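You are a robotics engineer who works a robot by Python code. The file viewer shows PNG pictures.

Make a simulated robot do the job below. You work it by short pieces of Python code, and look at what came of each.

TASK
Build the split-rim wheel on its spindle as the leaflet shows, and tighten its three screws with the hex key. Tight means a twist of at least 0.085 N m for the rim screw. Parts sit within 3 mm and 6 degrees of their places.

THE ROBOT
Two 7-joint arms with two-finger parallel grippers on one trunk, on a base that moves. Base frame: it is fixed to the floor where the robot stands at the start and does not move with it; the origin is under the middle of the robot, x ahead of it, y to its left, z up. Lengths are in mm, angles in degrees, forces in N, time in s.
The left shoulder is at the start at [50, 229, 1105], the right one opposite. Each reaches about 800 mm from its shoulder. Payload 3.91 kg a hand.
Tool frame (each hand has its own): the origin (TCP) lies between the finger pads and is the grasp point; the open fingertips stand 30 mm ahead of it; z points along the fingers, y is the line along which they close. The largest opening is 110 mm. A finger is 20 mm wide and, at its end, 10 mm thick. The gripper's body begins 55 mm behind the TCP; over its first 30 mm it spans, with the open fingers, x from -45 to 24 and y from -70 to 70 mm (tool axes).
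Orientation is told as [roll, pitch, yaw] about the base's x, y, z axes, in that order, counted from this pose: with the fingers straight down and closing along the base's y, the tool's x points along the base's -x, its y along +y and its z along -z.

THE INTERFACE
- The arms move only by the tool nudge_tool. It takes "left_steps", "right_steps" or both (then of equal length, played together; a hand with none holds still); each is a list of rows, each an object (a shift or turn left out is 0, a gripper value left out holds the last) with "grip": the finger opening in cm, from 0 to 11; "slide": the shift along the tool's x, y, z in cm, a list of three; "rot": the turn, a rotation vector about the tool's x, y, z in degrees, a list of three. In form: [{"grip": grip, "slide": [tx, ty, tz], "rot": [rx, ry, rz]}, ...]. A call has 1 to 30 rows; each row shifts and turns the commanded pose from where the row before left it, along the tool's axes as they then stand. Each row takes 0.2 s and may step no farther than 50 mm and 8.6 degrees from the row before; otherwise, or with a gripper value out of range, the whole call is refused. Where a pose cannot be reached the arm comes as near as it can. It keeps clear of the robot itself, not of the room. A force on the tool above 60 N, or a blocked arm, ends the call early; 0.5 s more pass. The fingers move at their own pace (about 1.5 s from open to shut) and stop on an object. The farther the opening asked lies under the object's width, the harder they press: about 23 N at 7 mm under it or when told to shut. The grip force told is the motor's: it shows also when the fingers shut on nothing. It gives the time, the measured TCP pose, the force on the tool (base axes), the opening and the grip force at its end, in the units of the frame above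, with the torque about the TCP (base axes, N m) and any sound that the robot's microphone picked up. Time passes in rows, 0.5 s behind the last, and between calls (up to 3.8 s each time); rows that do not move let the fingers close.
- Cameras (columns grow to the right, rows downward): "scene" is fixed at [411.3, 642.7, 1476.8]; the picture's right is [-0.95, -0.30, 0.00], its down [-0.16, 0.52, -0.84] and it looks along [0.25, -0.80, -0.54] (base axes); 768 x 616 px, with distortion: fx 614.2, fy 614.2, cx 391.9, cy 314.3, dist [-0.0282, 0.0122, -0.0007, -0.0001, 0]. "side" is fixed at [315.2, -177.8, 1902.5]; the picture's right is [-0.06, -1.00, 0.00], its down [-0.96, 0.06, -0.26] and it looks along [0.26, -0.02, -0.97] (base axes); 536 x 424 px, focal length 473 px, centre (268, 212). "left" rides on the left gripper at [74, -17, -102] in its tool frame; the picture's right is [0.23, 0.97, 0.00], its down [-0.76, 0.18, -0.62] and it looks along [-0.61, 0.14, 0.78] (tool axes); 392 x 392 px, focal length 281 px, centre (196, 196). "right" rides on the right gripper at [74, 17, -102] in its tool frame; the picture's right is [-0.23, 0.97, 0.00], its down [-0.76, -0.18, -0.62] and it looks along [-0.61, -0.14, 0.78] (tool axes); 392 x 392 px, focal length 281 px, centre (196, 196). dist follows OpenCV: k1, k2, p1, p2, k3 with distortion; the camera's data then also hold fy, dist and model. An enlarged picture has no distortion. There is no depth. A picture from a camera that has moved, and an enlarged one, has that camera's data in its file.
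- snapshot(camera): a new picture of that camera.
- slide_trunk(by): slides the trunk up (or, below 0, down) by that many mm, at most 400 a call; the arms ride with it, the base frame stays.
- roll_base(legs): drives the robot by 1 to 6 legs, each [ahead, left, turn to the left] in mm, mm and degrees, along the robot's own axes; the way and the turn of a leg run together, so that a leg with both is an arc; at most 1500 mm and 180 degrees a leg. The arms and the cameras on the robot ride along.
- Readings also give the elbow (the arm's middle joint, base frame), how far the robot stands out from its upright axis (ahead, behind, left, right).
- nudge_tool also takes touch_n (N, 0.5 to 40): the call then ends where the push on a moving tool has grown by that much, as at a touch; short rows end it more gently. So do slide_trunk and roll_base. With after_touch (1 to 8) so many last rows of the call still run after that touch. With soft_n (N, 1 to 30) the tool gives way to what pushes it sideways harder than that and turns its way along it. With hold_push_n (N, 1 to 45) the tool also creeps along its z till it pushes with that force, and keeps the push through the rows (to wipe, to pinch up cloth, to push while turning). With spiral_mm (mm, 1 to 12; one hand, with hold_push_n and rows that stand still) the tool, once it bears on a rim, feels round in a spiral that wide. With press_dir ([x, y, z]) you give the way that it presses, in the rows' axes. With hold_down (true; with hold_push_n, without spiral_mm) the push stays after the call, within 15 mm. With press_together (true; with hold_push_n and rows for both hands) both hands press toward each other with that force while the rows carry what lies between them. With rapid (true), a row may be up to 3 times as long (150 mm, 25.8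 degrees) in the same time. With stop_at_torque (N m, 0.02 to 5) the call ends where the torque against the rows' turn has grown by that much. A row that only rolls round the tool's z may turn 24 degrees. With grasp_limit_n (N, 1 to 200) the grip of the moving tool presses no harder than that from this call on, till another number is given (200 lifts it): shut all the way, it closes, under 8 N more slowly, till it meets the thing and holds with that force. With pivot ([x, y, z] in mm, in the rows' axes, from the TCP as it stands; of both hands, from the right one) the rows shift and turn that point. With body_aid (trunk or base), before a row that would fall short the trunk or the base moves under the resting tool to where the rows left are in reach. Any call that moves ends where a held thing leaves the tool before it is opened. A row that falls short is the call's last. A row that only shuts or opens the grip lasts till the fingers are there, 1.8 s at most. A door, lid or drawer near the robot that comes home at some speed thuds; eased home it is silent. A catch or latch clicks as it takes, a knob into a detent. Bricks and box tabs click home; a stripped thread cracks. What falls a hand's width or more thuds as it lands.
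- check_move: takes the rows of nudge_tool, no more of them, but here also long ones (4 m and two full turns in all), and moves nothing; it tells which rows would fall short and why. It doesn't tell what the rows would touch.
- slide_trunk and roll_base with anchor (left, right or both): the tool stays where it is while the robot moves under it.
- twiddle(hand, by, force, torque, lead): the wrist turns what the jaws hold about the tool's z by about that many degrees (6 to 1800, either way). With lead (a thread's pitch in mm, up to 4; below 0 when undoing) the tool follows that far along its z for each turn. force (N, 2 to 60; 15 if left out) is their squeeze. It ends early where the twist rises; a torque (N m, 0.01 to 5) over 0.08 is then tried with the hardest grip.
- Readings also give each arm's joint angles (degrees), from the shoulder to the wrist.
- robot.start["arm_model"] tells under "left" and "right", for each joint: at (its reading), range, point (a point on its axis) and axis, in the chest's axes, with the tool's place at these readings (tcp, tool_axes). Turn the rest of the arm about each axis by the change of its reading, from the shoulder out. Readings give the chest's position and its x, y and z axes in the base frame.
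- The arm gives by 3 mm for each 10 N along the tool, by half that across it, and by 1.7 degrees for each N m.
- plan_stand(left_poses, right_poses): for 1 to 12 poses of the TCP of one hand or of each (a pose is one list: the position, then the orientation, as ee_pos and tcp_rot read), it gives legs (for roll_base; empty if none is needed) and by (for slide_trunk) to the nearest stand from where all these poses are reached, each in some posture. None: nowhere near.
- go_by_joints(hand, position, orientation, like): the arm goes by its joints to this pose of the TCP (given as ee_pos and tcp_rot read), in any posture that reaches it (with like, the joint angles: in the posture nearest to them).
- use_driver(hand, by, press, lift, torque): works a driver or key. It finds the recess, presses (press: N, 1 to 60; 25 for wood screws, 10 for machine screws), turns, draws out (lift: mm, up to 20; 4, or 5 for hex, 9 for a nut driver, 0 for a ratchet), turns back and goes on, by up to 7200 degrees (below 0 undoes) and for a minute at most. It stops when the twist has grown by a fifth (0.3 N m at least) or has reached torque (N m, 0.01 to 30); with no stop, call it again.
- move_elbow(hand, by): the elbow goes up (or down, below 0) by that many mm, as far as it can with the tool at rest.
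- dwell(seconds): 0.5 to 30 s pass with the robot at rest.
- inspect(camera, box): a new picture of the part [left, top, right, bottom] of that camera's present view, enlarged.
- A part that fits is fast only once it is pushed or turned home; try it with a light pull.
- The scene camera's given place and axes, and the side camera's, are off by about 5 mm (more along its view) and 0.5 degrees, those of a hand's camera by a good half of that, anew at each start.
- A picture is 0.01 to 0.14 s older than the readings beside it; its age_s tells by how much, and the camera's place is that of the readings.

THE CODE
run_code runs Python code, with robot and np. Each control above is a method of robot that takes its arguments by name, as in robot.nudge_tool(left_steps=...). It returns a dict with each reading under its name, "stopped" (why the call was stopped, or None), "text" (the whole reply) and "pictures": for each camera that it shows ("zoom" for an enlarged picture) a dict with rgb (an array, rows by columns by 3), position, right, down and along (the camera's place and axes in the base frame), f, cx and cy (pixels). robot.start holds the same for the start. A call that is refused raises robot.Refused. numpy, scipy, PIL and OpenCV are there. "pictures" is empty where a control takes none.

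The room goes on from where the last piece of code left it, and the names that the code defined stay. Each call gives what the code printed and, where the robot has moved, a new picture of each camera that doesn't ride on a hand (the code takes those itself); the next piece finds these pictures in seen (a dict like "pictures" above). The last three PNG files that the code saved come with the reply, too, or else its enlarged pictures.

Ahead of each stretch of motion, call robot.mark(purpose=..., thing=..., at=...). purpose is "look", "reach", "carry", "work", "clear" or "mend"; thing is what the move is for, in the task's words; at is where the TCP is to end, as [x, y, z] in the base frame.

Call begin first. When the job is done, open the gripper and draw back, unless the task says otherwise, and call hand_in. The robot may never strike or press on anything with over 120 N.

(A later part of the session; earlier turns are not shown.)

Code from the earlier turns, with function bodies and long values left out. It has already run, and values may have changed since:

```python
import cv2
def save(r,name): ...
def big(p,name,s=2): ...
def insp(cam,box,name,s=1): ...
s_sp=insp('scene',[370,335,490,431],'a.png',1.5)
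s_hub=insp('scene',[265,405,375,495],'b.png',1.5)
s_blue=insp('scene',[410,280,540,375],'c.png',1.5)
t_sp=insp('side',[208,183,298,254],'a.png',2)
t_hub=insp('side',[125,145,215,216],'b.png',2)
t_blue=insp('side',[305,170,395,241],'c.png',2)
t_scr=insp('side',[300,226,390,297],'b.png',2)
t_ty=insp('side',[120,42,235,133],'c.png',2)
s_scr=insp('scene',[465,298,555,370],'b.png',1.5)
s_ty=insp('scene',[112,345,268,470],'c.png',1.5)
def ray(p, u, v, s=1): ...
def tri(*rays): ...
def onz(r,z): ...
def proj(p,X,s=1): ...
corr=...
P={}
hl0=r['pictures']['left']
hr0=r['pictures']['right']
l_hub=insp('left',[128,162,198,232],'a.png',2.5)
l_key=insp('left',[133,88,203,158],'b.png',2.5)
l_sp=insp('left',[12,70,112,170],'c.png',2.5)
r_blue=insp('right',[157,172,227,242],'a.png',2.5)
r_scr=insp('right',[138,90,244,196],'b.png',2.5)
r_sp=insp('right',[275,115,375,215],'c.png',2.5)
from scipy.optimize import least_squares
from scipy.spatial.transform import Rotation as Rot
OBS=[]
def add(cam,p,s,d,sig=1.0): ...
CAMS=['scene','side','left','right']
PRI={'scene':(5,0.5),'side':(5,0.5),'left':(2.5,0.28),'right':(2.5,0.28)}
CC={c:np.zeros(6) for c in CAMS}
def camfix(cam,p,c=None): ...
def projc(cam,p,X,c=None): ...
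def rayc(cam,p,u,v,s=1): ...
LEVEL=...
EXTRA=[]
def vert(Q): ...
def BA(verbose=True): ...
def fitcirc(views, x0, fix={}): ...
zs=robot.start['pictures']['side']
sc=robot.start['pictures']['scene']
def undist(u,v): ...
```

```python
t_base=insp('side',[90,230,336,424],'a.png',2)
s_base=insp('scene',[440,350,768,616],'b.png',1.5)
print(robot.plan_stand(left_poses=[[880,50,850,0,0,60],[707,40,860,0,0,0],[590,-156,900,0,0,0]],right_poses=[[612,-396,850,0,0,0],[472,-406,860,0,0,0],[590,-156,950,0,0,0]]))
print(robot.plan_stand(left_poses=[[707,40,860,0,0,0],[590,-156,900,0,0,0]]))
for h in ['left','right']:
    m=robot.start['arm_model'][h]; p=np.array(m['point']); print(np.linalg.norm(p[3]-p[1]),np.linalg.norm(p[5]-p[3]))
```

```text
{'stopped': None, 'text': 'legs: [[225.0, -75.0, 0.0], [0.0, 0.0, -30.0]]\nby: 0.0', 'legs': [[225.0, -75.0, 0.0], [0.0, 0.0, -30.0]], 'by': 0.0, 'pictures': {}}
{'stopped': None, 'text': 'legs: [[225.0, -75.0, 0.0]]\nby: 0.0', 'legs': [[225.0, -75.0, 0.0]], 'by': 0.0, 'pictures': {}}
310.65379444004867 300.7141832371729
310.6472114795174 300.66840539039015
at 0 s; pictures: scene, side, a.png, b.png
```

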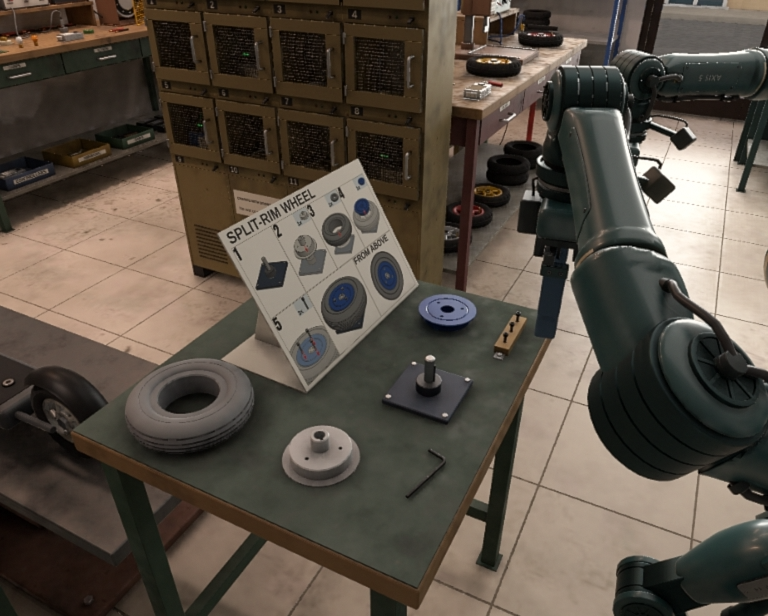

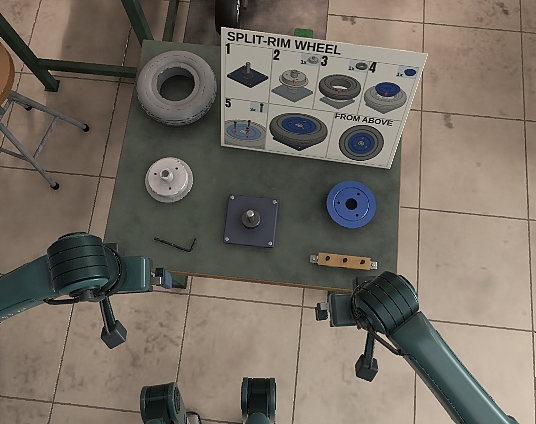

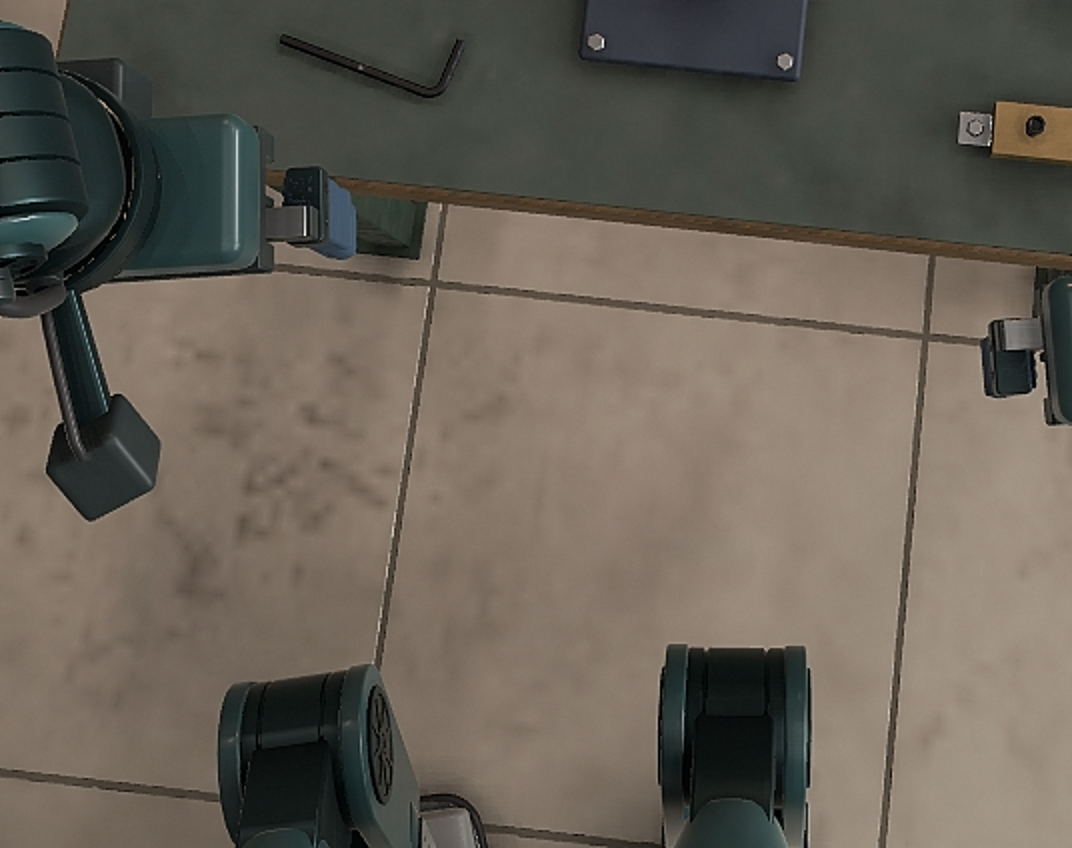

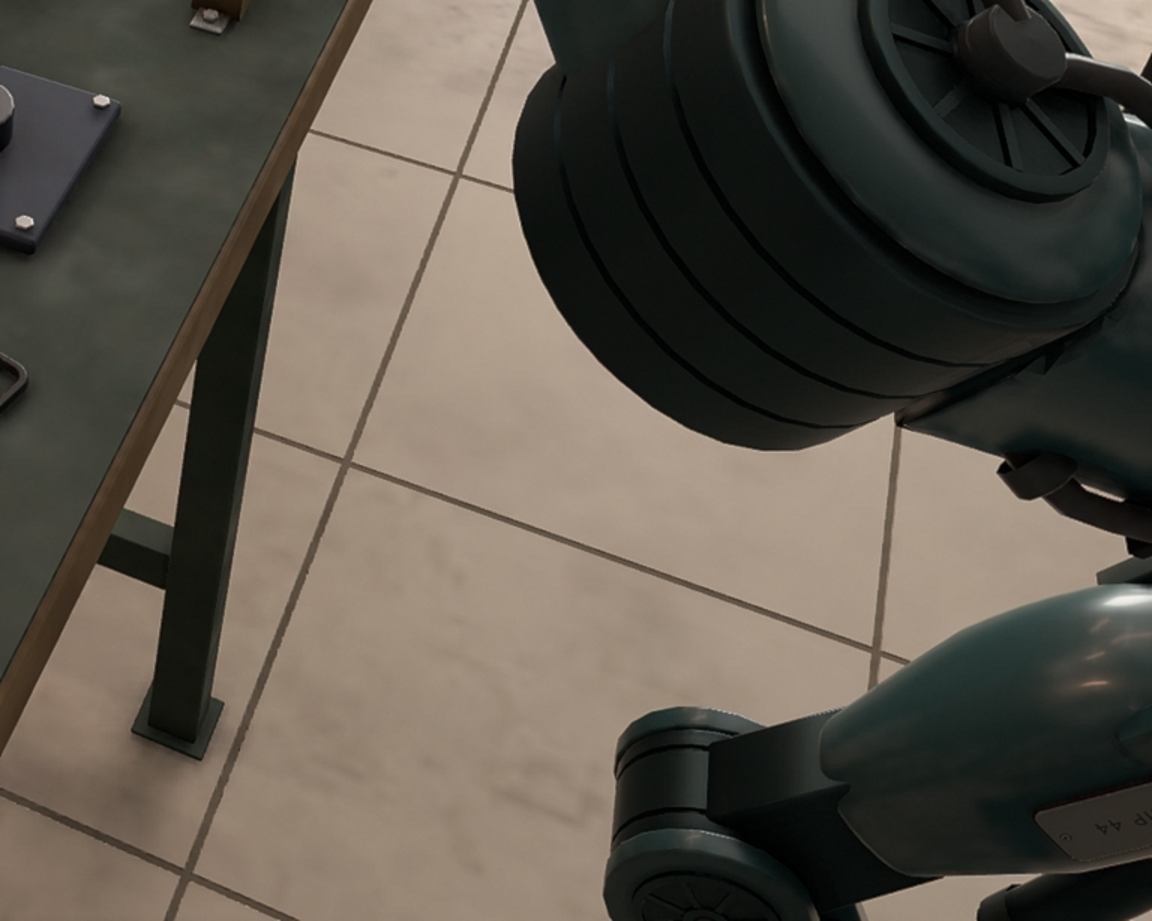

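```python
print('knee',tri(rayc('side',t_base,735,700,2),rayc('scene',s_base,680,770,1.5)))
print('legR',onz(rayc('scene',s_base,175,735,1.5),0),'legL',onz(rayc('side',t_base,400,245,2),0))
print('edge',onz(rayc('side',t_base,500,194,2),796),onz(rayc('side',t_base,1000,244,2),796))
print('tyre outer',fitcirc([('side',t_ty,2,[(157,430),(902,410)]),('scene',s_ty,1.5,[(99,500),(1050,370)])],[945,13,821,100],{'z':821}))
R0=np.diag([-1.,1,-1])
def Rm(rpy): return Rot.from_euler('xyz',rpy,degrees=True).as_matrix()@R0
def rpy(R): return Rot.from_matrix(R@R0.T).as_euler('xyz',degrees=True)
def Rz(a): return Rot.from_euler('z',a,degrees=True).as_matrix()
def RV(v): return Rot.from_rotvec(np.radians(v)).as_matrix()
def Y(a): return Rm([0,0,a])
AM=robot.start['arm_model']
def fk(h,q):
    m=AM[h]; R=np.eye(3); t=np.zeros(3); pts=[]
    for i in range(7):
        a=np.array(m['axis'][i]);a=a/np.linalg.norm(a); p=np.array(m['point'][i])
        pts.append(R@p+t)
        Ri=RV(a*(q[i]-m['at'][i])); t=R@(p-Ri@p)+t; R=R@Ri
    return R@np.array(m['tcp'])+t, R@np.array(m['tool_axes']).T, np.array(pts)
def ik(h,p,R,q0,stand=(0,0,0),cz=1103.5,w=0.02):
    Rb=Rz(stand[2]); pc=Rb.T@(np.array(p)-[stand[0],stand[1],cz]); Rc=Rb.T@R
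    rg=np.array(AM[h]['range'])
    def f(q):
        a,B,_=fk(h,q); return np.concatenate([a-pc,300*Rot.from_matrix(Rc.T@B).as_rotvec(),w*(q-q0)])
    s=least_squares(f,np.clip(q0,rg[:,0]+2,rg[:,1]-2),bounds=(rg[:,0]+1,rg[:,1]-1))
    return s.x,np.linalg.norm(s.fun[:6]),Rb@fk(h,s.x)[2][3]+[stand[0],stand[1],cz]
qL=np.array(robot.start['left_joint angles']); qR=np.array(robot.start['right_joint angles'])
def chain(h,q,seq,stand,cz=1103.5):
    a,B,_=fk(h,q); Rb=Rz(stand[2]); p0=Rb@a+[stand[0],stand[1],cz]; Rp=Rb@B
    for nm,p,R in seq:
        if np.ndim(R)==0: R=Y(R)
        dv=Rot.from_matrix(Rp.T@R).as_rotvec(degrees=True)
        for s in np.linspace(0,1,5)[1:]:
            q,e,el=ik(h,p0+(np.array(p)-p0)*s,Rp@RV(dv*s),q,stand,cz)
        print(h,nm,np.round(q),round(e,1),np.round(el)); p0=np.array(p,float);Rp=R
    return q
for st in [(235,-95,-10),(250,-95,-12)]:
    print(st)
    chain('left',qL,[('hub',(707,40,852),10),('hubon',(590,-156,930),49),('tyre',(873,35,850),75),('tyre up',(873,35,950),75),('tyre on',(530,-110,878),55),('key',(553,53,827),66)],st)
    chain('right',qR,[('blue',(578,-390,842),-100),('blue on',(556,-168,900),-70),('s3',(472,-406,857),-90),('s1',(485,-327,857),-90),('hole',(620,-160,905),-90),('drv',(580,-127,960),-90)],st)
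```

```text
knee (array([ 179.45, -146.43,  476.04]), [2.1500686927767405, 2.1500686927767143])
legR [ 457.76 -433.97    0.  ] legL [540.76 149.74   0.  ]
edge [470.38 -41.8  796.  ] [ 427.86 -306.77  796.  ]
tyre outer (array([944.36,  14.13, 821.  , 101.31]), 0.16468366252485434)
(235, -95, -10)
left hub [  83.   50.  -92.  107.  -97.   84. -103.] 0.0 [ 572.  307. 1075.]
left hubon [ 90.  17. -87. 109. -89.  93. -29.] 0.0 [ 634.  141. 1103.]
left tyre [ 83.  28. -89.  55. -93.  84. -68.] 0.0 [ 623.  199. 1070.]
left tyre up [ 92.  29. -87.  56. -90.  95. -67.] 0.0 [ 624.  202. 1116.]
left tyre on [ 84.  23. -92. 126. -97.  90. -12.] 0.0 [ 628.  174. 1071.]
left key [  78.   60.  -99.  138. -108.   82.  -24.] 0.0 [ 533.  349. 1066.]
right blue [-52. 146.  25. 118. -74.  42. -31.] 0.0 [ 429. -531. 1252.]
right blue on [-65. 146.  66. 129. -80.  63. -31.] 78.1 [ 459. -528. 1209.]
right s3 [-60. 110.  42. 140. -98.  70. -33.] 0.0 [ 301. -631. 1150.]
right s1 [-65. 132.  49. 140. -96.  63. -13.] 0.0 [ 405. -583. 1183.]
right hole [-65. 146.  66. 121. -77.  62. -19.] 100.6 [ 459. -528. 1209.]
right drv [-65. 146.  76. 125. -73.  69. -13.] 103.8 [ 458. -527. 1212.]
(250, -95, -12)
left hub [  82.   54.  -92.  112.  -97.   84. -100.] 0.0 [ 587.  314. 1076.]
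left hubon [ 90.  19. -87. 114. -89.  93. -24.] 0.0 [ 657.  137. 1103.]
left tyre [ 83.  35. -90.  65. -94.  84. -63.] 0.0 [ 638.  220. 1071.]
left tyre up [ 92.  35. -87.  66. -90.  95. -62.] 0.0 [ 639.  222. 1115.]
left tyre on [ 83.  24. -92. 130. -98.  90.  -7.] 0.0 [ 652.  165. 1070.]
left key [  78.   63. -100.  143. -110.   82.  -21.] 0.0 [ 551.  349. 1067.]
right blue [-52. 146.  27. 120. -76.  43. -30.] 0.0 [ 431. -537. 1249.]
right blue on [-65. 146.  67. 131. -80.  62. -31.] 84.1 [ 459. -535. 1209.]
right s3 [-59. 111.  42. 141. -99.  70. -33.] 0.0 [ 304. -631. 1154.]
right s1 [-65. 133.  49. 141. -97.  63. -12.] 0.0 [ 411. -583. 1186.]
right hole [-65. 146.  66. 123. -78.  62. -19.] 106.4 [ 459. -535. 1209.]
right drv [-65. 146.  77. 127. -73.  69. -13.] 109.9 [ 458. -534. 1213.]
at 0 s; pictures: none, as the robot has not moved
```

```python
S=dict(robot.start)
def upd(r,show=True):
    global S
    S={**S,**{k:v for k,v in r.items() if k!='pictures'}}
    if show: print(r['text'])
    return r
robot.mark(purpose='reach',thing='grey rim half (step up to the table)',at=[635,-120,1150])
r=upd(robot.roll_base(legs=[[224,-64,-10]]))
```

```text
clock: 2.0
left_ee_pos: [629.7, -117.5, 1152.8]
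left_tcp_rot: [0.0, 0.0, -10.0]
left_contact_force: [0.3, -0.3, 0.4]
left_torque: [-0.01, 0.02, -0.02]
left_grip_width: 109.8
left_gripper_force: 0.1
left_joint angles: [112.1, 16.7, -74.8, 85.4, -69.1, 112.0, -104.3]
left_elbow: [587.4, 154.5, 1224.4]
right_ee_pos: [504.1, -467.6, 1112.0]
right_tcp_rot: [-0.1, 0.0, -10.0]
right_contact_force: [-0.2, -0.2, 0.2]
right_torque: [-0.02, -0.01, 0.02]
right_grip_width: 110.1
right_gripper_force: 0.1
right_joint angles: [-7.9, 123.8, 27.5, 112.5, -52.6, 91.6, -146.3]
right_elbow: [223.7, -574.7, 1281.2]
trunk travel left (down, up): [-325.0, 178.0]
robot x, y, heading: [219.1, -80.3, -9.8]
stands out: [460.0, 295.0, 366.0, 556.0]
chest position: [215.1, -82.7, 1104.7]
chest axes: [[0.9849, -0.1732, -0.0003], [0.1732, 0.9849, 0.0], [0.0002, -0.0001, 1.0]]
at 2 s; pictures: scene, side
```

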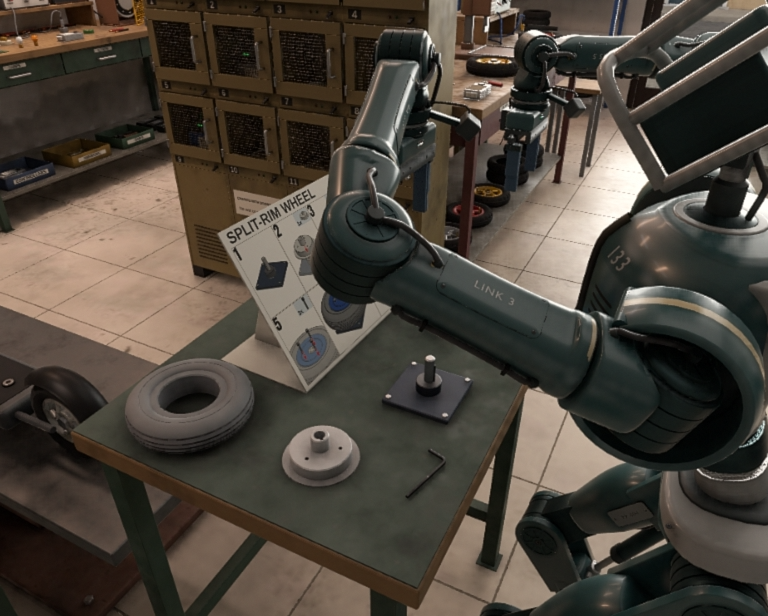

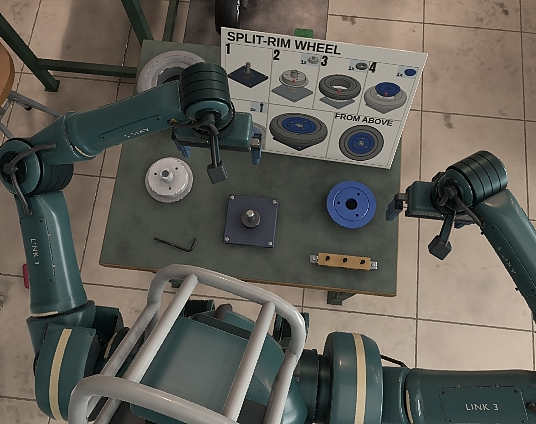

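```python
def snap(h,name=None,s=2):
    r=robot.snapshot(camera=h); p=r['pictures'][h]
    if name: big(p,name,s)
    return p
hl1=snap('left','a.png'); hr1=snap('right','b.png')
for h,p in (('left',hl1),('right',hr1)):
    print(h,{k:np.round(projc(h,p,v)).tolist() for k,v in P.items()})
```

```text
left {'sp_top': [160.0, 11.0], 'boltFL': [195.0, 57.0], 'boltFR': [123.0, 39.0], 'boltNR': [128.0, -57.0], 'boltNL': [212.0, -32.0], 'keytop': [162.0, 0.0], 'hubtop': [295.0, 110.0], 'hubh1': [307.0, 111.0], 'hubh2': [292.0, 85.0], 'bluec': [-22.0, 15.0], 'blueh1': [3.0, 21.0], 'blueh2': [-29.0, 35.0], 'blueh3': [-41.0, -12.0], 's1': [-12.0, -130.0], 's2': [-57.0, -144.0], 's3': [-104.0, -158.0], 'blk1': [21.0, -100.0], 'blk2': [17.0, -138.0], 'blk3': [-116.0, -180.0], 'blk4': [-104.0, -137.0], 'key5': [314.0, -30.0], 'keylong': [342.0, -9.0], 'keyshort': [269.0, -21.0], 'hubh3': [273.0, 116.0]}
right {'sp_top': [507.0, 11.0], 'boltFL': [493.0, 40.0], 'boltFR': [406.0, 61.0], 'boltNR': [426.0, -35.0], 'boltNL': [531.0, -65.0], 'keytop': [501.0, -1.0], 'hubtop': [660.0, 39.0], 'hubh1': [662.0, 33.0], 'hubh2': [641.0, 12.0], 'bluec': [271.0, 103.0], 'blueh1': [292.0, 98.0], 'blueh2': [262.0, 122.0], 'blueh3': [258.0, 87.0], 's1': [309.0, -25.0], 's2': [271.0, -14.0], 's3': [234.0, -4.0], 'blk1': [321.0, -16.0], 'blk2': [322.0, -47.0], 'blk3': [213.0, -14.0], 'blk4': [218.0, 14.0], 'key5': [687.0, -142.0], 'keylong': [735.0, -141.0], 'keyshort': [608.0, -94.0], 'hubh3': [605.0, 59.0]}
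at 2 s; pictures: a.png, b.png
```

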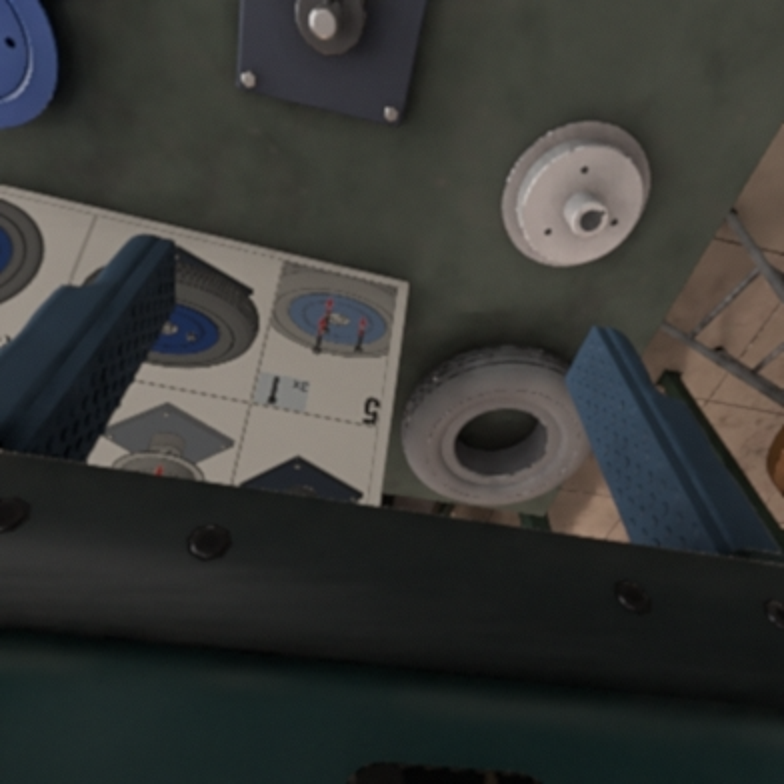

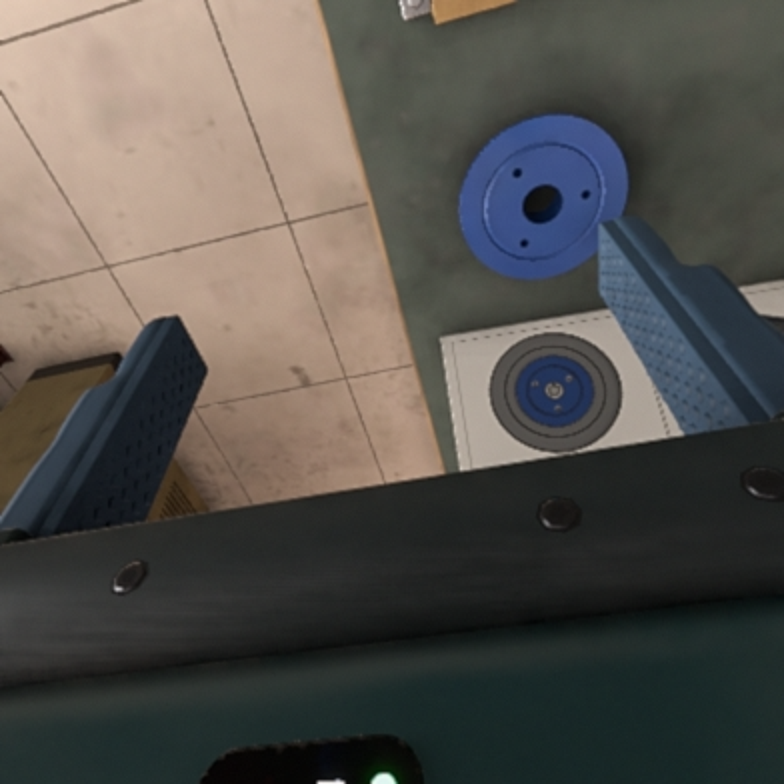

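```python
l1_sp=insp('left',[112,0,208,96],'a.png',2.5)
l1_hub=insp('left',[253,62,323,132],'b.png',2.5)
r1_blue=insp('right',[236,66,306,136],'c.png',2.5)
```

```text
at 2 s; pictures: a.png, b.png, c.png
```

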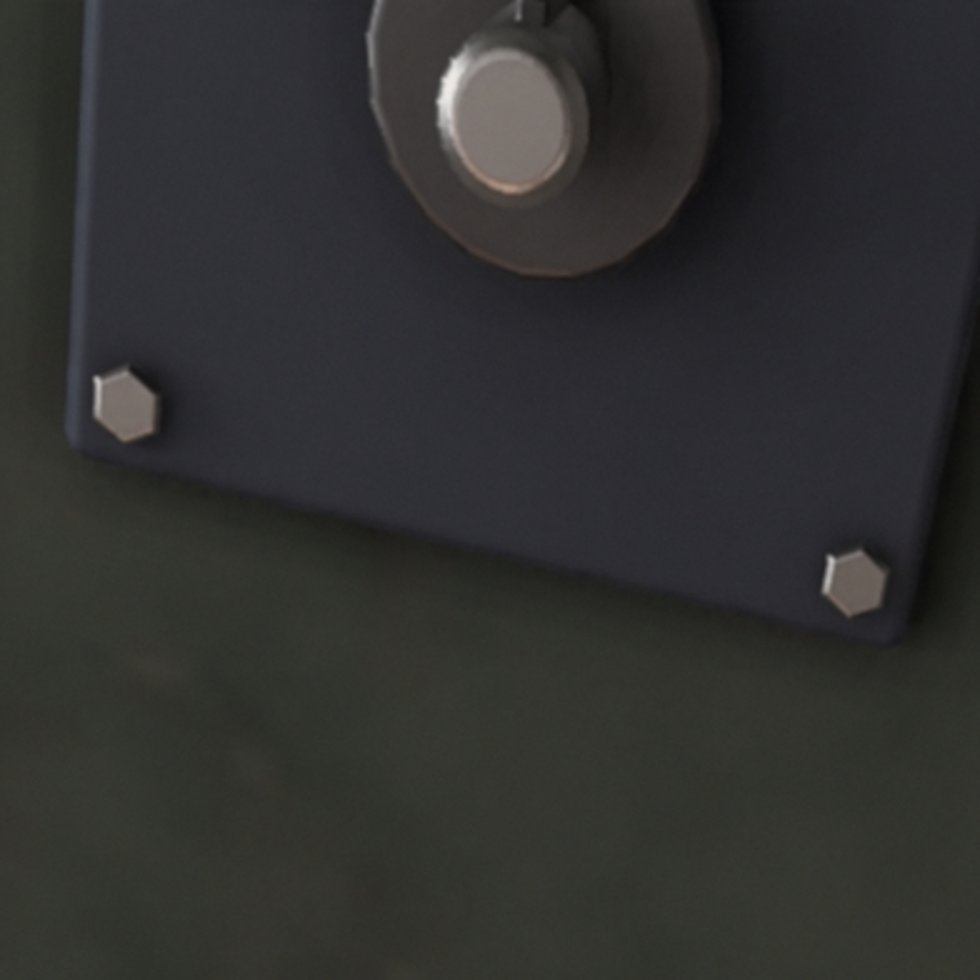

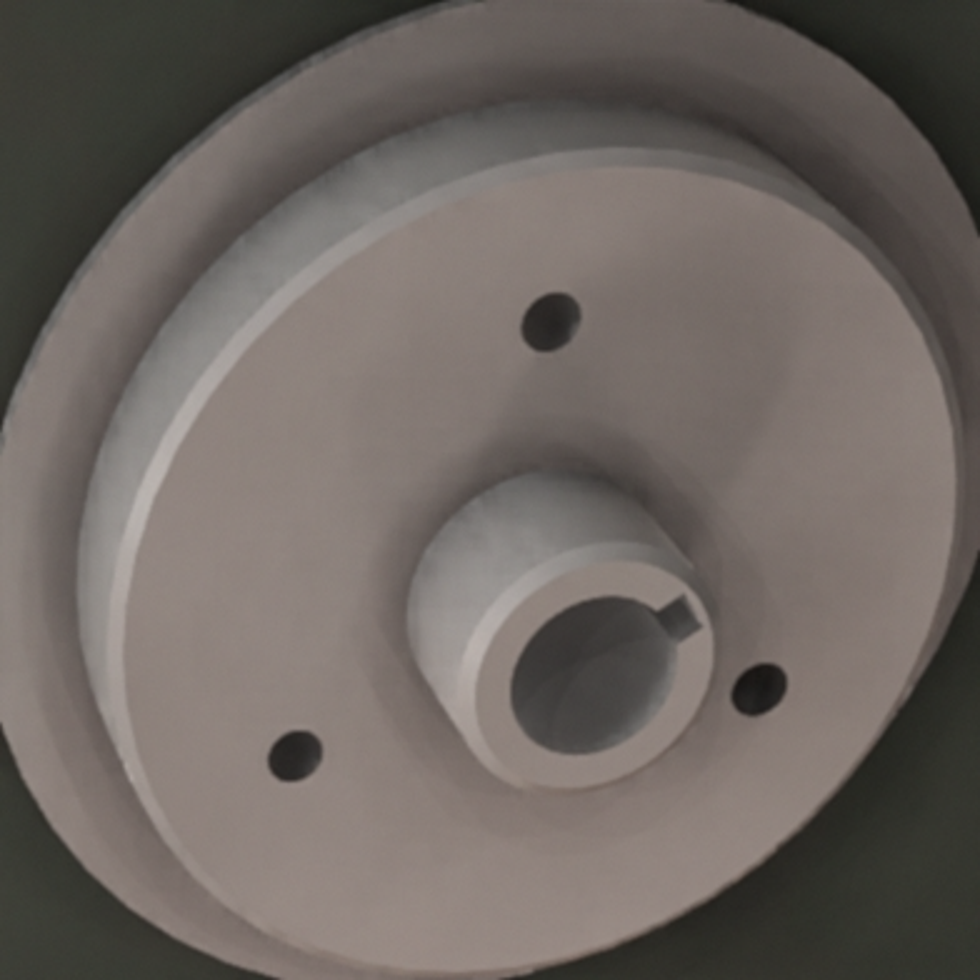

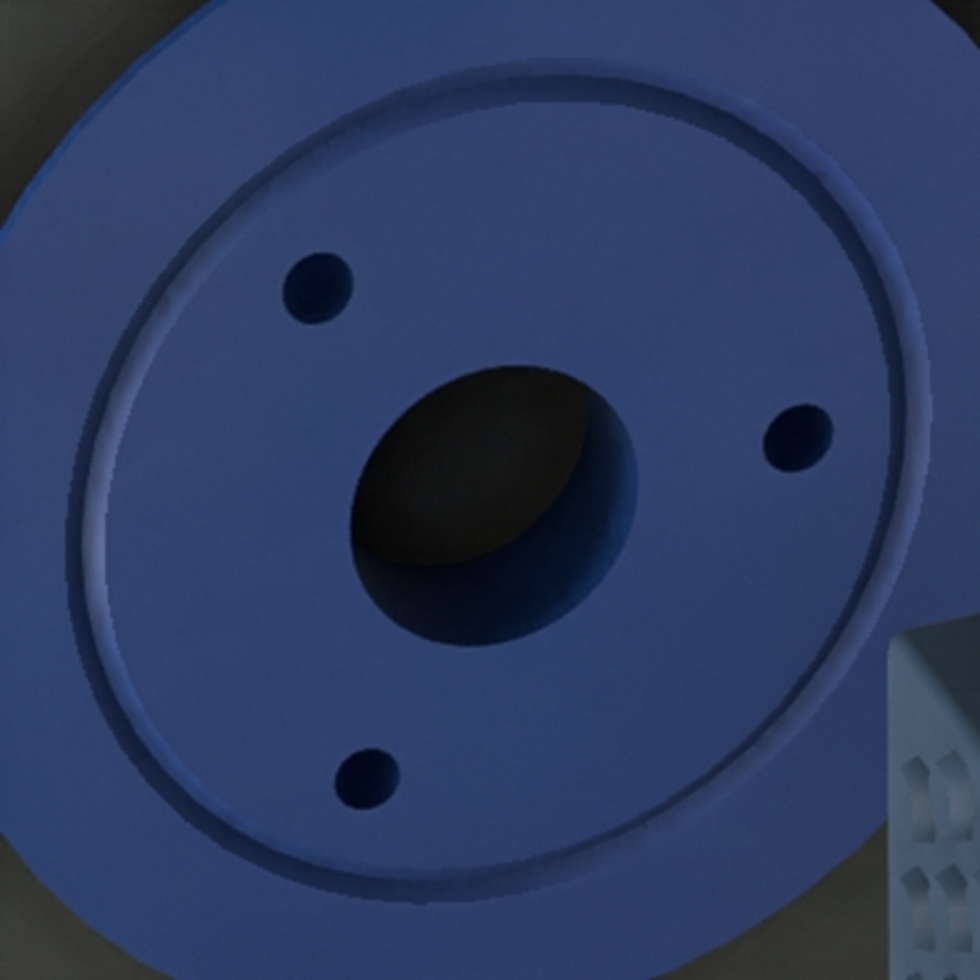

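```python
add('left',l1_sp,2.5,{'sp_top':(511,121),'boltFR':(125,405),'boltFL':(854,583)},0.7)
add('left',l1_hub,2.5,{'hubtop':(594,675),'hubh1':(759,689),'hubh2':(550,322),'hubh3':(295,755)},0.6)
add('right',r1_blue,2.5,{'bluec':(494,507),'blueh1':(798,438),'blueh2':(367,778),'blueh3':(318,288)},0.7)
NU={}
def pkey(cam,p): return (cam,)+tuple(np.round(p['position'],1))
_camfix0=camfix
def camfix(cam,p,c=None):
    if c is None: c=CC[cam]+NU.get(pkey(cam,p),0)
    return _camfix0(cam,p,c)
def BA(verbose=True,sp=0.3,sr=0.05):
    names=sorted({o[4] for o in OBS})
    keys=sorted({pkey(o[0],o[1]) for o in OBS if o[0] in('left','right')})
    n0=24+3*len(names)
    def unpack(x):
        C={c:x[6*i:6*i+6] for i,c in enumerate(CAMS)}
        Q={n:x[24+3*i:27+3*i] for i,n in enumerate(names)}
        N={k:x[n0+6*i:n0+6*i+6] for i,k in enumerate(keys)}
        return C,Q,N
    groups={}
    for o in OBS: groups.setdefault((o[0],id(o[1])),[]).append(o)
    G=[(cam,g[0][1],pkey(cam,g[0][1]),[o[4] for o in g],np.array([o[2:4] for o in g]),np.array([[o[5]] for o in g])) for (cam,_),g in groups.items()]
    def f(x):
        C,Q,N=unpack(x); r=[]
        for cam,p,k,nm,uv0,sg in G:
            uv=projc(cam,p,np.array([Q[n] for n in nm]),C[cam]+N.get(k,0))
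            r+=list(((uv-uv0)/sg).ravel())
        for c in CAMS: r+=list(C[c][:3]/PRI[c][0])+list(C[c][3:]/PRI[c][1])
        for k in keys: r+=list(N[k][:3]/sp)+list(N[k][3:]/sr)
        for g in LEVEL:
            z=np.array([Q[n][2] for n in g]); r+=list((z-z.mean())/0.1)
        for e in EXTRA: r+=list(e(Q))
        return np.array(r)
    x0=np.concatenate([CC[c] for c in CAMS]+[P[n] for n in names]+[NU.get(k,np.zeros(6)) for k in keys])
    s=least_squares(f,x0,loss='soft_l1',f_scale=2,max_nfev=25,x_scale='jac')
    C,Q,N=unpack(s.x); CC.update(C); P.update(Q); NU.update(N)
    sd=np.sqrt(np.diag(np.linalg.inv(s.jac.T@s.jac)))
    print('cost',round(s.cost,1),len(s.fun))
    for i,c in enumerate(CAMS): print(c,CC[c],sd[6*i:6*i+6])
    for i,n in enumerate(names):
        if verbose is True or n in verbose: print(n,P[n],sd[24+3*i:27+3*i])
    for k in keys: print(k[0],np.array(k[1:]),NU[k])
    for o in OBS:
        e=projc(o[0],o[1],P[o[4]])-o[2:4]
        if np.linalg.norm(e)>2.5*o[5]: print('res',o[0],o[4],e)
BA(['sp_top','hubtop','bluec','s1','s3','key5'])

def pose(h): return np.array(S[h+'_ee_pos'],float),Rm(S[h+'_tcp_rot'])
def mkrows(p0,R0_,way,step=32,rstep=7.0,blend=30,grips=None,n=None,ease=True):
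    """way: list of (p,R or yaw). Smooth path with rounded corners; grips: list of (fraction, mm)."""
    ps=[np.array(p0,float)];Rs=[R0_]
    for p,R in way:
        ps.append(np.array(p,float)); Rs.append(Rs[-1] if R is None else (Y(R) if np.ndim(R)==0 else R))
    dp=[];dr=[]
    for i in range(len(ps)-1):
        dv=Rot.from_matrix(Rs[i].T@Rs[i+1]).as_rotvec(degrees=True)
        L=max(np.linalg.norm(ps[i+1]-ps[i]),np.linalg.norm(dv)*step/rstep,1e-3); m=max(1,int(round(L*2)))
        for k in range(m):
            dp.append(ps[i]+(ps[i+1]-ps[i])*k/m); dr.append(Rs[i]@RV(dv*k/m))
    dp.append(ps[-1]); dr.append(Rs[-1]); dp=np.array(dp); N=len(dp)-1
    q=Rot.from_matrix(np.array(dr)).as_quat()
    for k in range(1,len(q)):
        if q[k]@q[k-1]<0:q[k]*=-1
    Ltot=N/2
    if n is None: n=max(1,int(np.ceil(Ltot/step+(1.5 if ease and Ltot>8 else 0))))
    w=np.ones(n)
    if ease and n>=4: w[0]=0.45;w[-1]=0.3;w[-2]=0.75
    elif ease and n==3: w[:]=[0.8,1,0.5]
    elif ease and n==2: w[:]=[1,0.6]
    s=np.cumsum(w)/w.sum(); rows=[]; pp,Rp=ps[0],Rs[0]; pts=[]
    for j,sj in enumerate(s):
        k=int(round(sj*N)); b=int(min(blend*2,k,N-k))
        p=dp[k-b:k+b+1].mean(0); R=Rot.from_quat(q[k-b:k+b+1].mean(0)).as_matrix()
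        row={'slide':[float(x) for x in Rp.T@(p-pp)/10],'rot':[float(x) for x in Rot.from_matrix(Rp.T@R).as_rotvec(degrees=True)]}
        rows.append(row); pp,Rp=p,R; pts.append(p)
    for fr,g in (grips or []): rows[min(n-1,int(fr*n))]['grip']=g/10
    mkrows.pts=np.array(pts)
    return rows
def brief(r,hs):
    if r.get('stopped'): print('STOPPED',r['stopped'])
    for l in r['text'].split('\n'):
        if l.startswith(tuple(hs)) or not l.startswith(('left_','right_','trunk','robot x','stands','chest')): print(l)
def go(h,way,grips=None,step=32,rstep=7.0,blend=30,n=None,tail=[],start=None,ease=True,**kw):
    p,R=start if start else pose(h)
    rows=mkrows(p,R,way,step,rstep,blend,grips,n,ease)+tail
    r=upd(robot.nudge_tool(**{h+'_steps':rows},**kw),False); brief(r,[h]); return r
def chk(h,way,**kw):
    p,R=pose(h); rows=mkrows(p,R,way,**kw); print(len(rows),robot.check_move(**{h+'_steps':rows})['text'])
chk('left',[((707,40,925),30)])
chk('left',[((707,40,925),30),((707,40,853),30),((707,40,960),30),((590,-156,960),69),((590,-156,880),69)],step=45,blend=0)
```

```text
cost 14.5 228
scene [-1.65 -0.34 -2.02  0.44  0.33 -0.29] [2.86 2.57 2.79 0.11 0.11 0.13]
side [ 0.83  0.55  5.08  0.2  -0.08 -0.35] [2.86 3.18 2.17 0.16 0.15 0.12]
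left [-0.67 -2.14 -0.65 -0.    0.53  0.18] [1.78 1.96 1.71 0.13 0.12 0.11]
right [ 1.31  3.54  0.39 -0.26  0.06 -0.06] [1.73 2.06 1.68 0.16 0.16 0.13]
bluec [ 613.36 -394.09  820.1 ] [1.91 1.76 2.16]
hubtop [706.81  41.64 843.5 ] [2.22 2.11 2.07]
key5 [543.25  32.9  801.39] [2.05 2.   2.09]
s1 [ 486.35 -324.98  832.43] [1.78 1.67 2.11]
s3 [ 473.31 -404.28  832.44] [1.76 1.67 2.12]
sp_top [ 590.79 -153.86  872.92] [1.93 1.82 2.04]
left [ 339.7   20.6 1255.3] [ 0.12  0.02  0.14 -0.01  0.03  0.01]
left [ 555.9 -119.8 1253.9] [-0.13 -0.05 -0.15  0.01 -0.02 -0.01]
right [ 275.4 -310.6 1212.3] [-0.03 -0.02 -0.05  0.01 -0.   -0.01]
right [ 432.5 -435.5 1213.7] [ 0.05  0.06  0.06 -0.01  0.01  0.01]
11 every row is in reach
20 every row is in reach
at 2 s; pictures: scene, side
```

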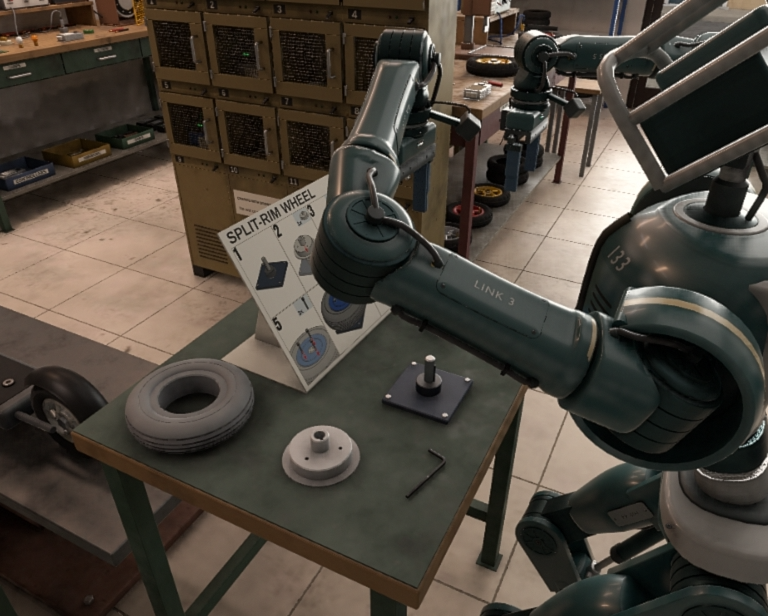

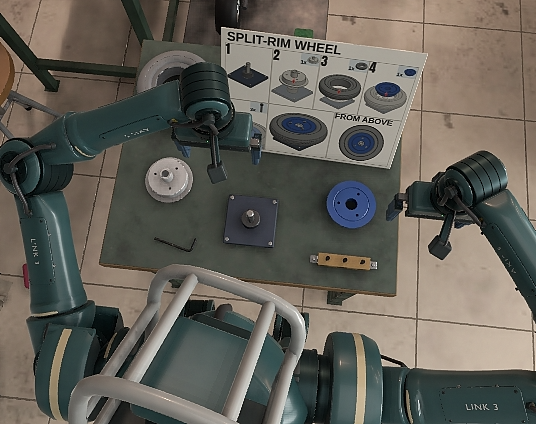

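```python
fl_a=insp('left',[60,105,120,165],'b.png',2)
fl_b=insp('left',[265,150,325,210],'c.png',2)
robot.mark(purpose='reach',thing='grey rim half',at=[707,41,853])
r=go('left',[((707,41,985),30),((707,41,915),35)],grips=[(0.2,56)],blend=45)
hl2=snap('left','a.png')
```

```text
clock: 4.8
left_ee_pos: [707.9, 40.4, 914.6]
left_tcp_rot: [-0.1, 0.2, 35.2]
left_contact_force: [0.4, 0.6, 0.8]
left_torque: [0.01, 0.01, -0.02]
left_grip_width: 55.9
left_gripper_force: 0.0
left_joint angles: [98.2, 46.5, -101.0, 102.4, -85.5, 83.8, -79.7]
left_elbow: [564.1, 303.1, 1134.3]
left joints allow a turn about the tool's z of: [90.0, -250.0]
at 5 s; pictures: scene, side, b.png, c.png, a.png
```

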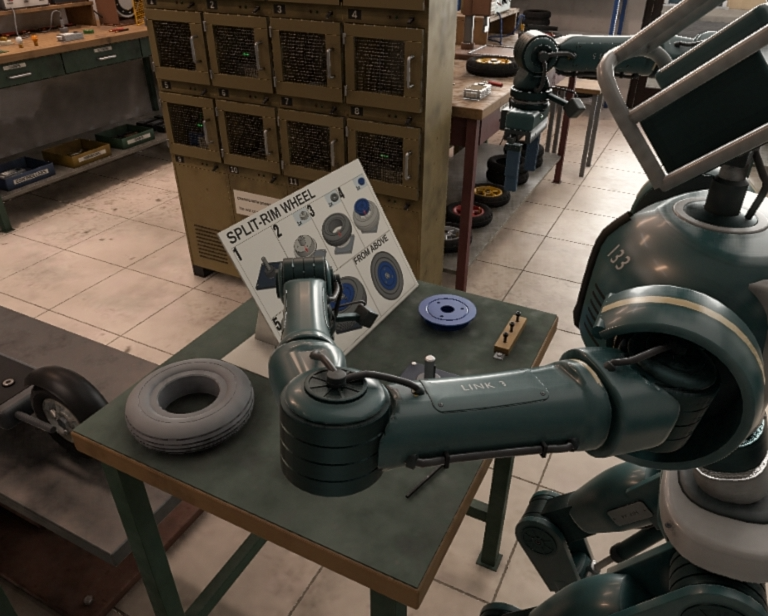

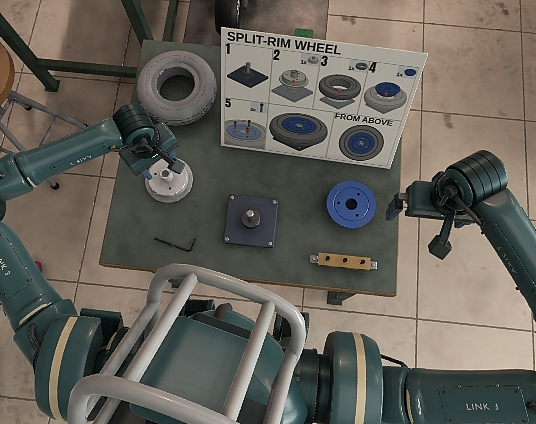

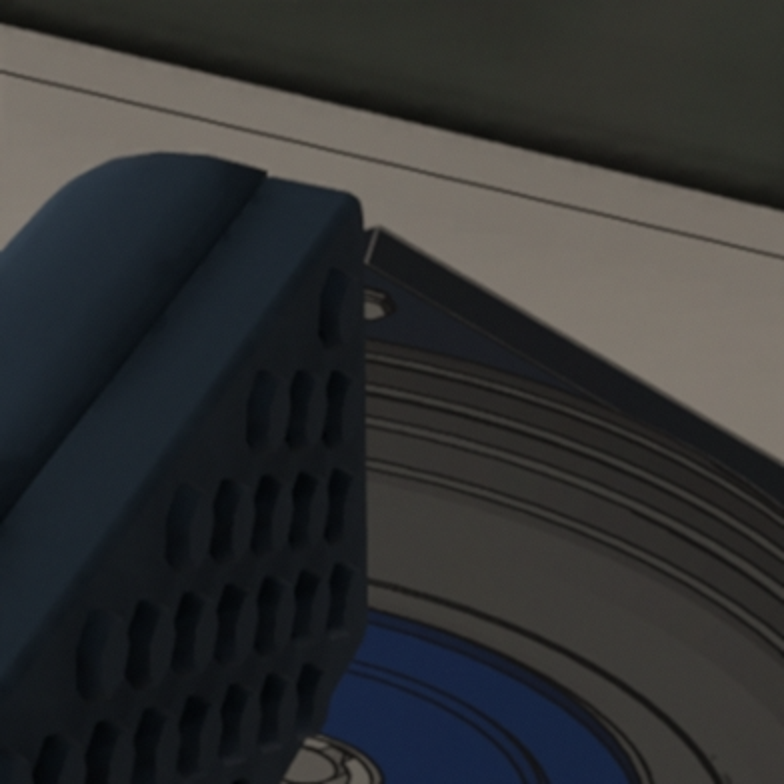

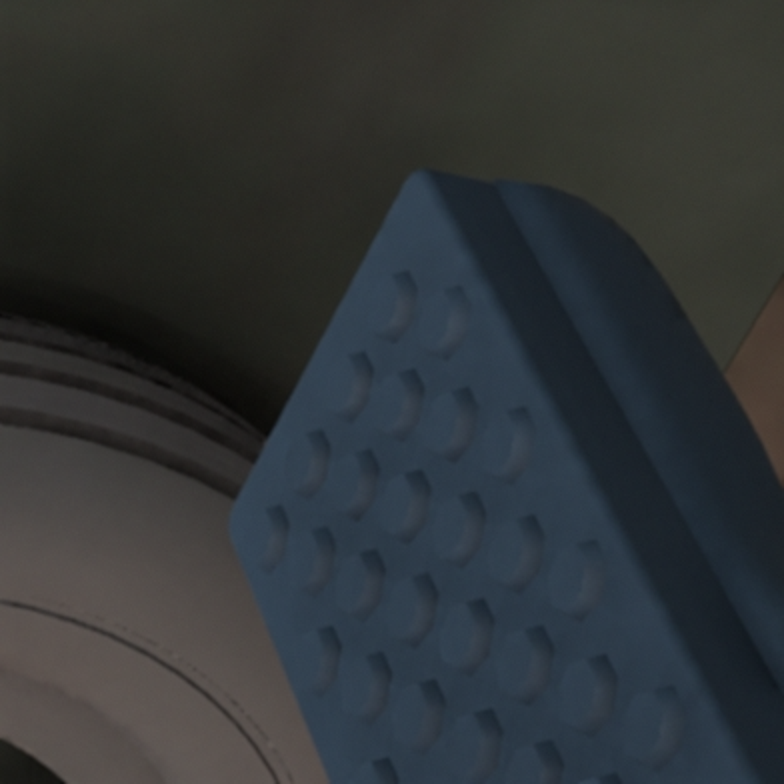

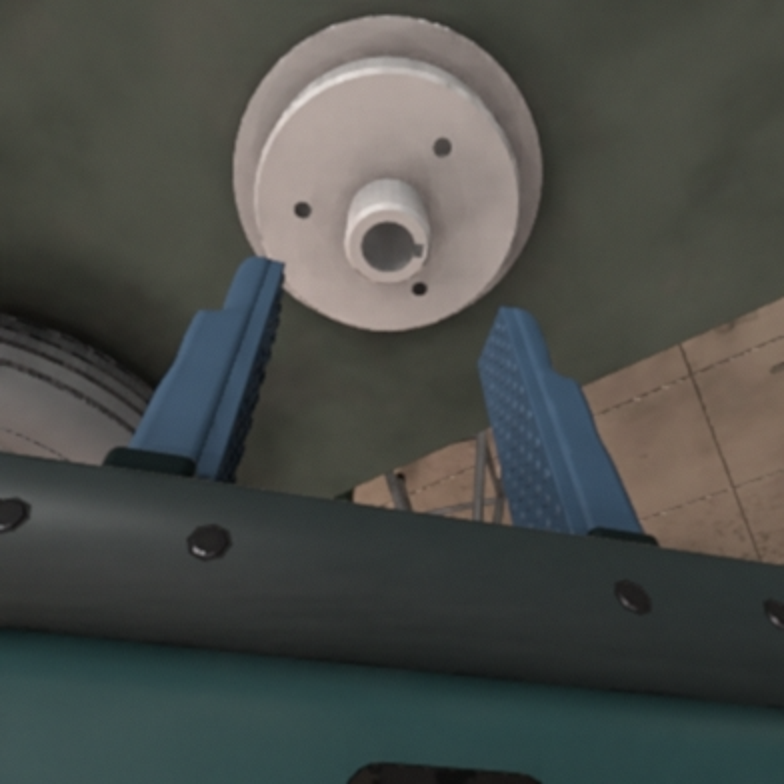

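```python
l2_hub=insp('left',[140,58,238,156],'a.png',2.5)
fl_c=insp('left',[225,145,285,205],'b.png',2)
fl_d=insp('left',[105,118,165,178],'c.png',2)
pose2=pose('left')
```

```text
at 5 s; pictures: a.png, b.png, c.png
```

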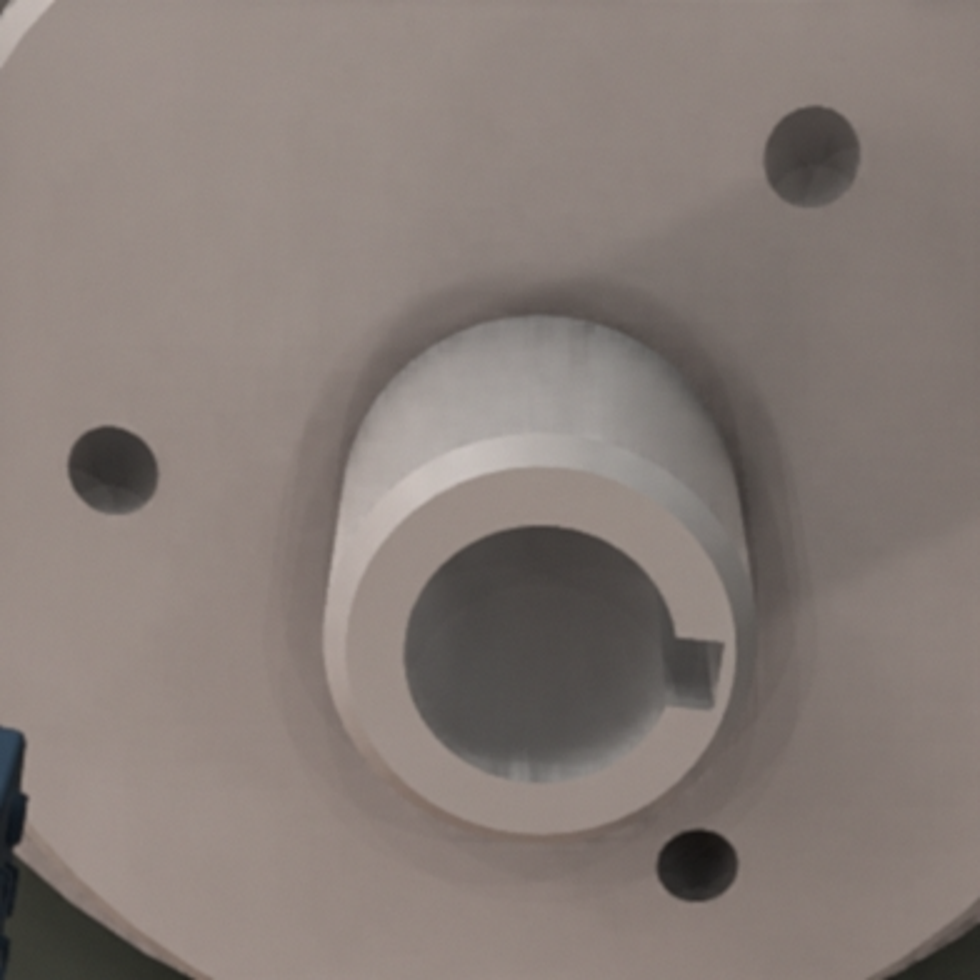

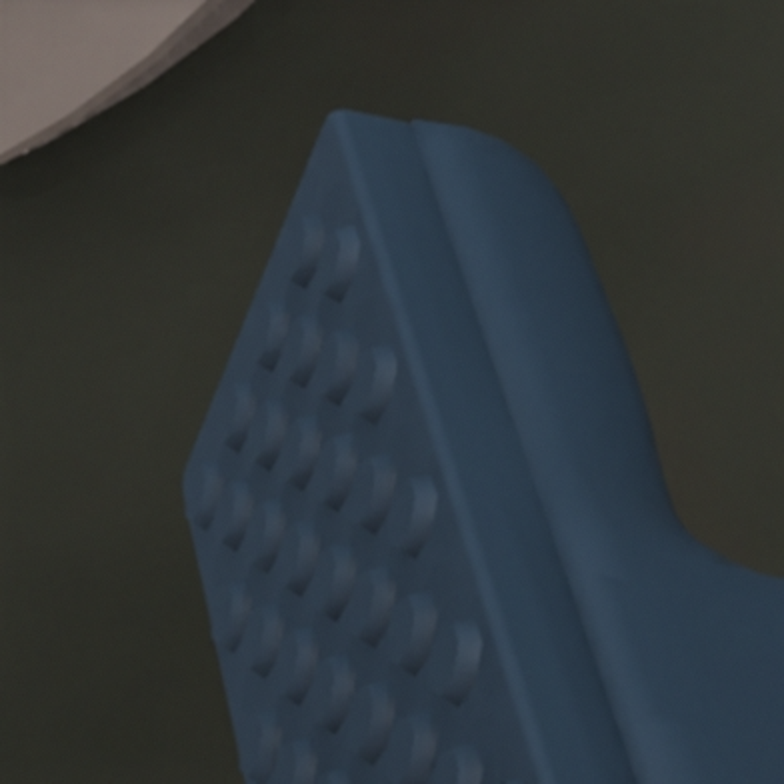

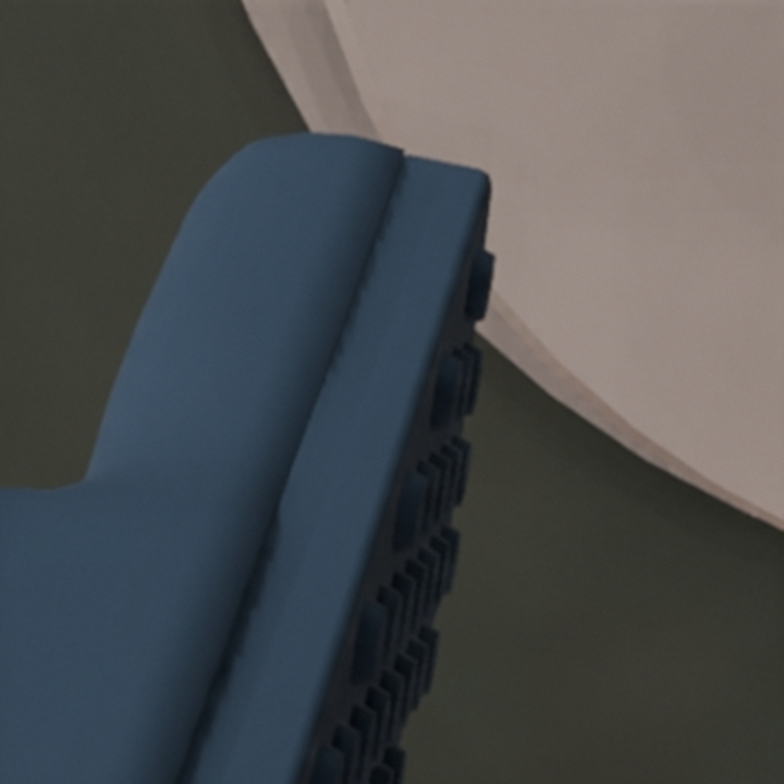

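```python
def mount(p,tp):
    o,R=_camfix0('left',p,np.zeros(6)); return tp[1].T@(o-tp[0]),tp[1].T@R
st=robot.start
mL=[mount(hl0,(np.array(st['left_ee_pos']),Rm(st['left_tcp_rot']))),mount(hl1,(np.array([629.7,-117.5,1152.8]),Rm([0,0,-10]))),mount(hl2,pose2)]
mR=[mount(hr0,(np.array(st['right_ee_pos']),Rm(st['right_tcp_rot']))),mount(hr1,(np.array([504.1,-467.6,1112.0]),Rm([-0.1,0,-10])))]
np.set_printoptions(precision=4)
for m in mL+mR: print(m[0],m[1].T.ravel())
np.set_printoptions(precision=2)
```

```text
[  75.5495  -17.1679 -103.532 ] [ 0.2261  0.9741  0.     -0.7626  0.177  -0.6222 -0.6061  0.1407  0.7829]
[  72.2794  -15.0803 -101.1   ] [ 0.2276  0.9738  0.0001 -0.7618  0.1781 -0.6229 -0.6066  0.1417  0.7823]
[  74.0223  -16.1312 -101.8142] [ 0.226   0.9741  0.0002 -0.7603  0.1765 -0.6251 -0.6089  0.1411  0.7806]
[  74.2      18.3214 -102.3321] [-0.2268  0.9739 -0.0032 -0.762  -0.1795 -0.6222 -0.6065 -0.1387  0.7829]
[  76.0863   19.0016 -101.7333] [-0.2271  0.9739 -0.002  -0.7613 -0.1788 -0.6233 -0.6074 -0.14    0.782 ]
at 5 s; pictures: none, as the robot has not moved
```

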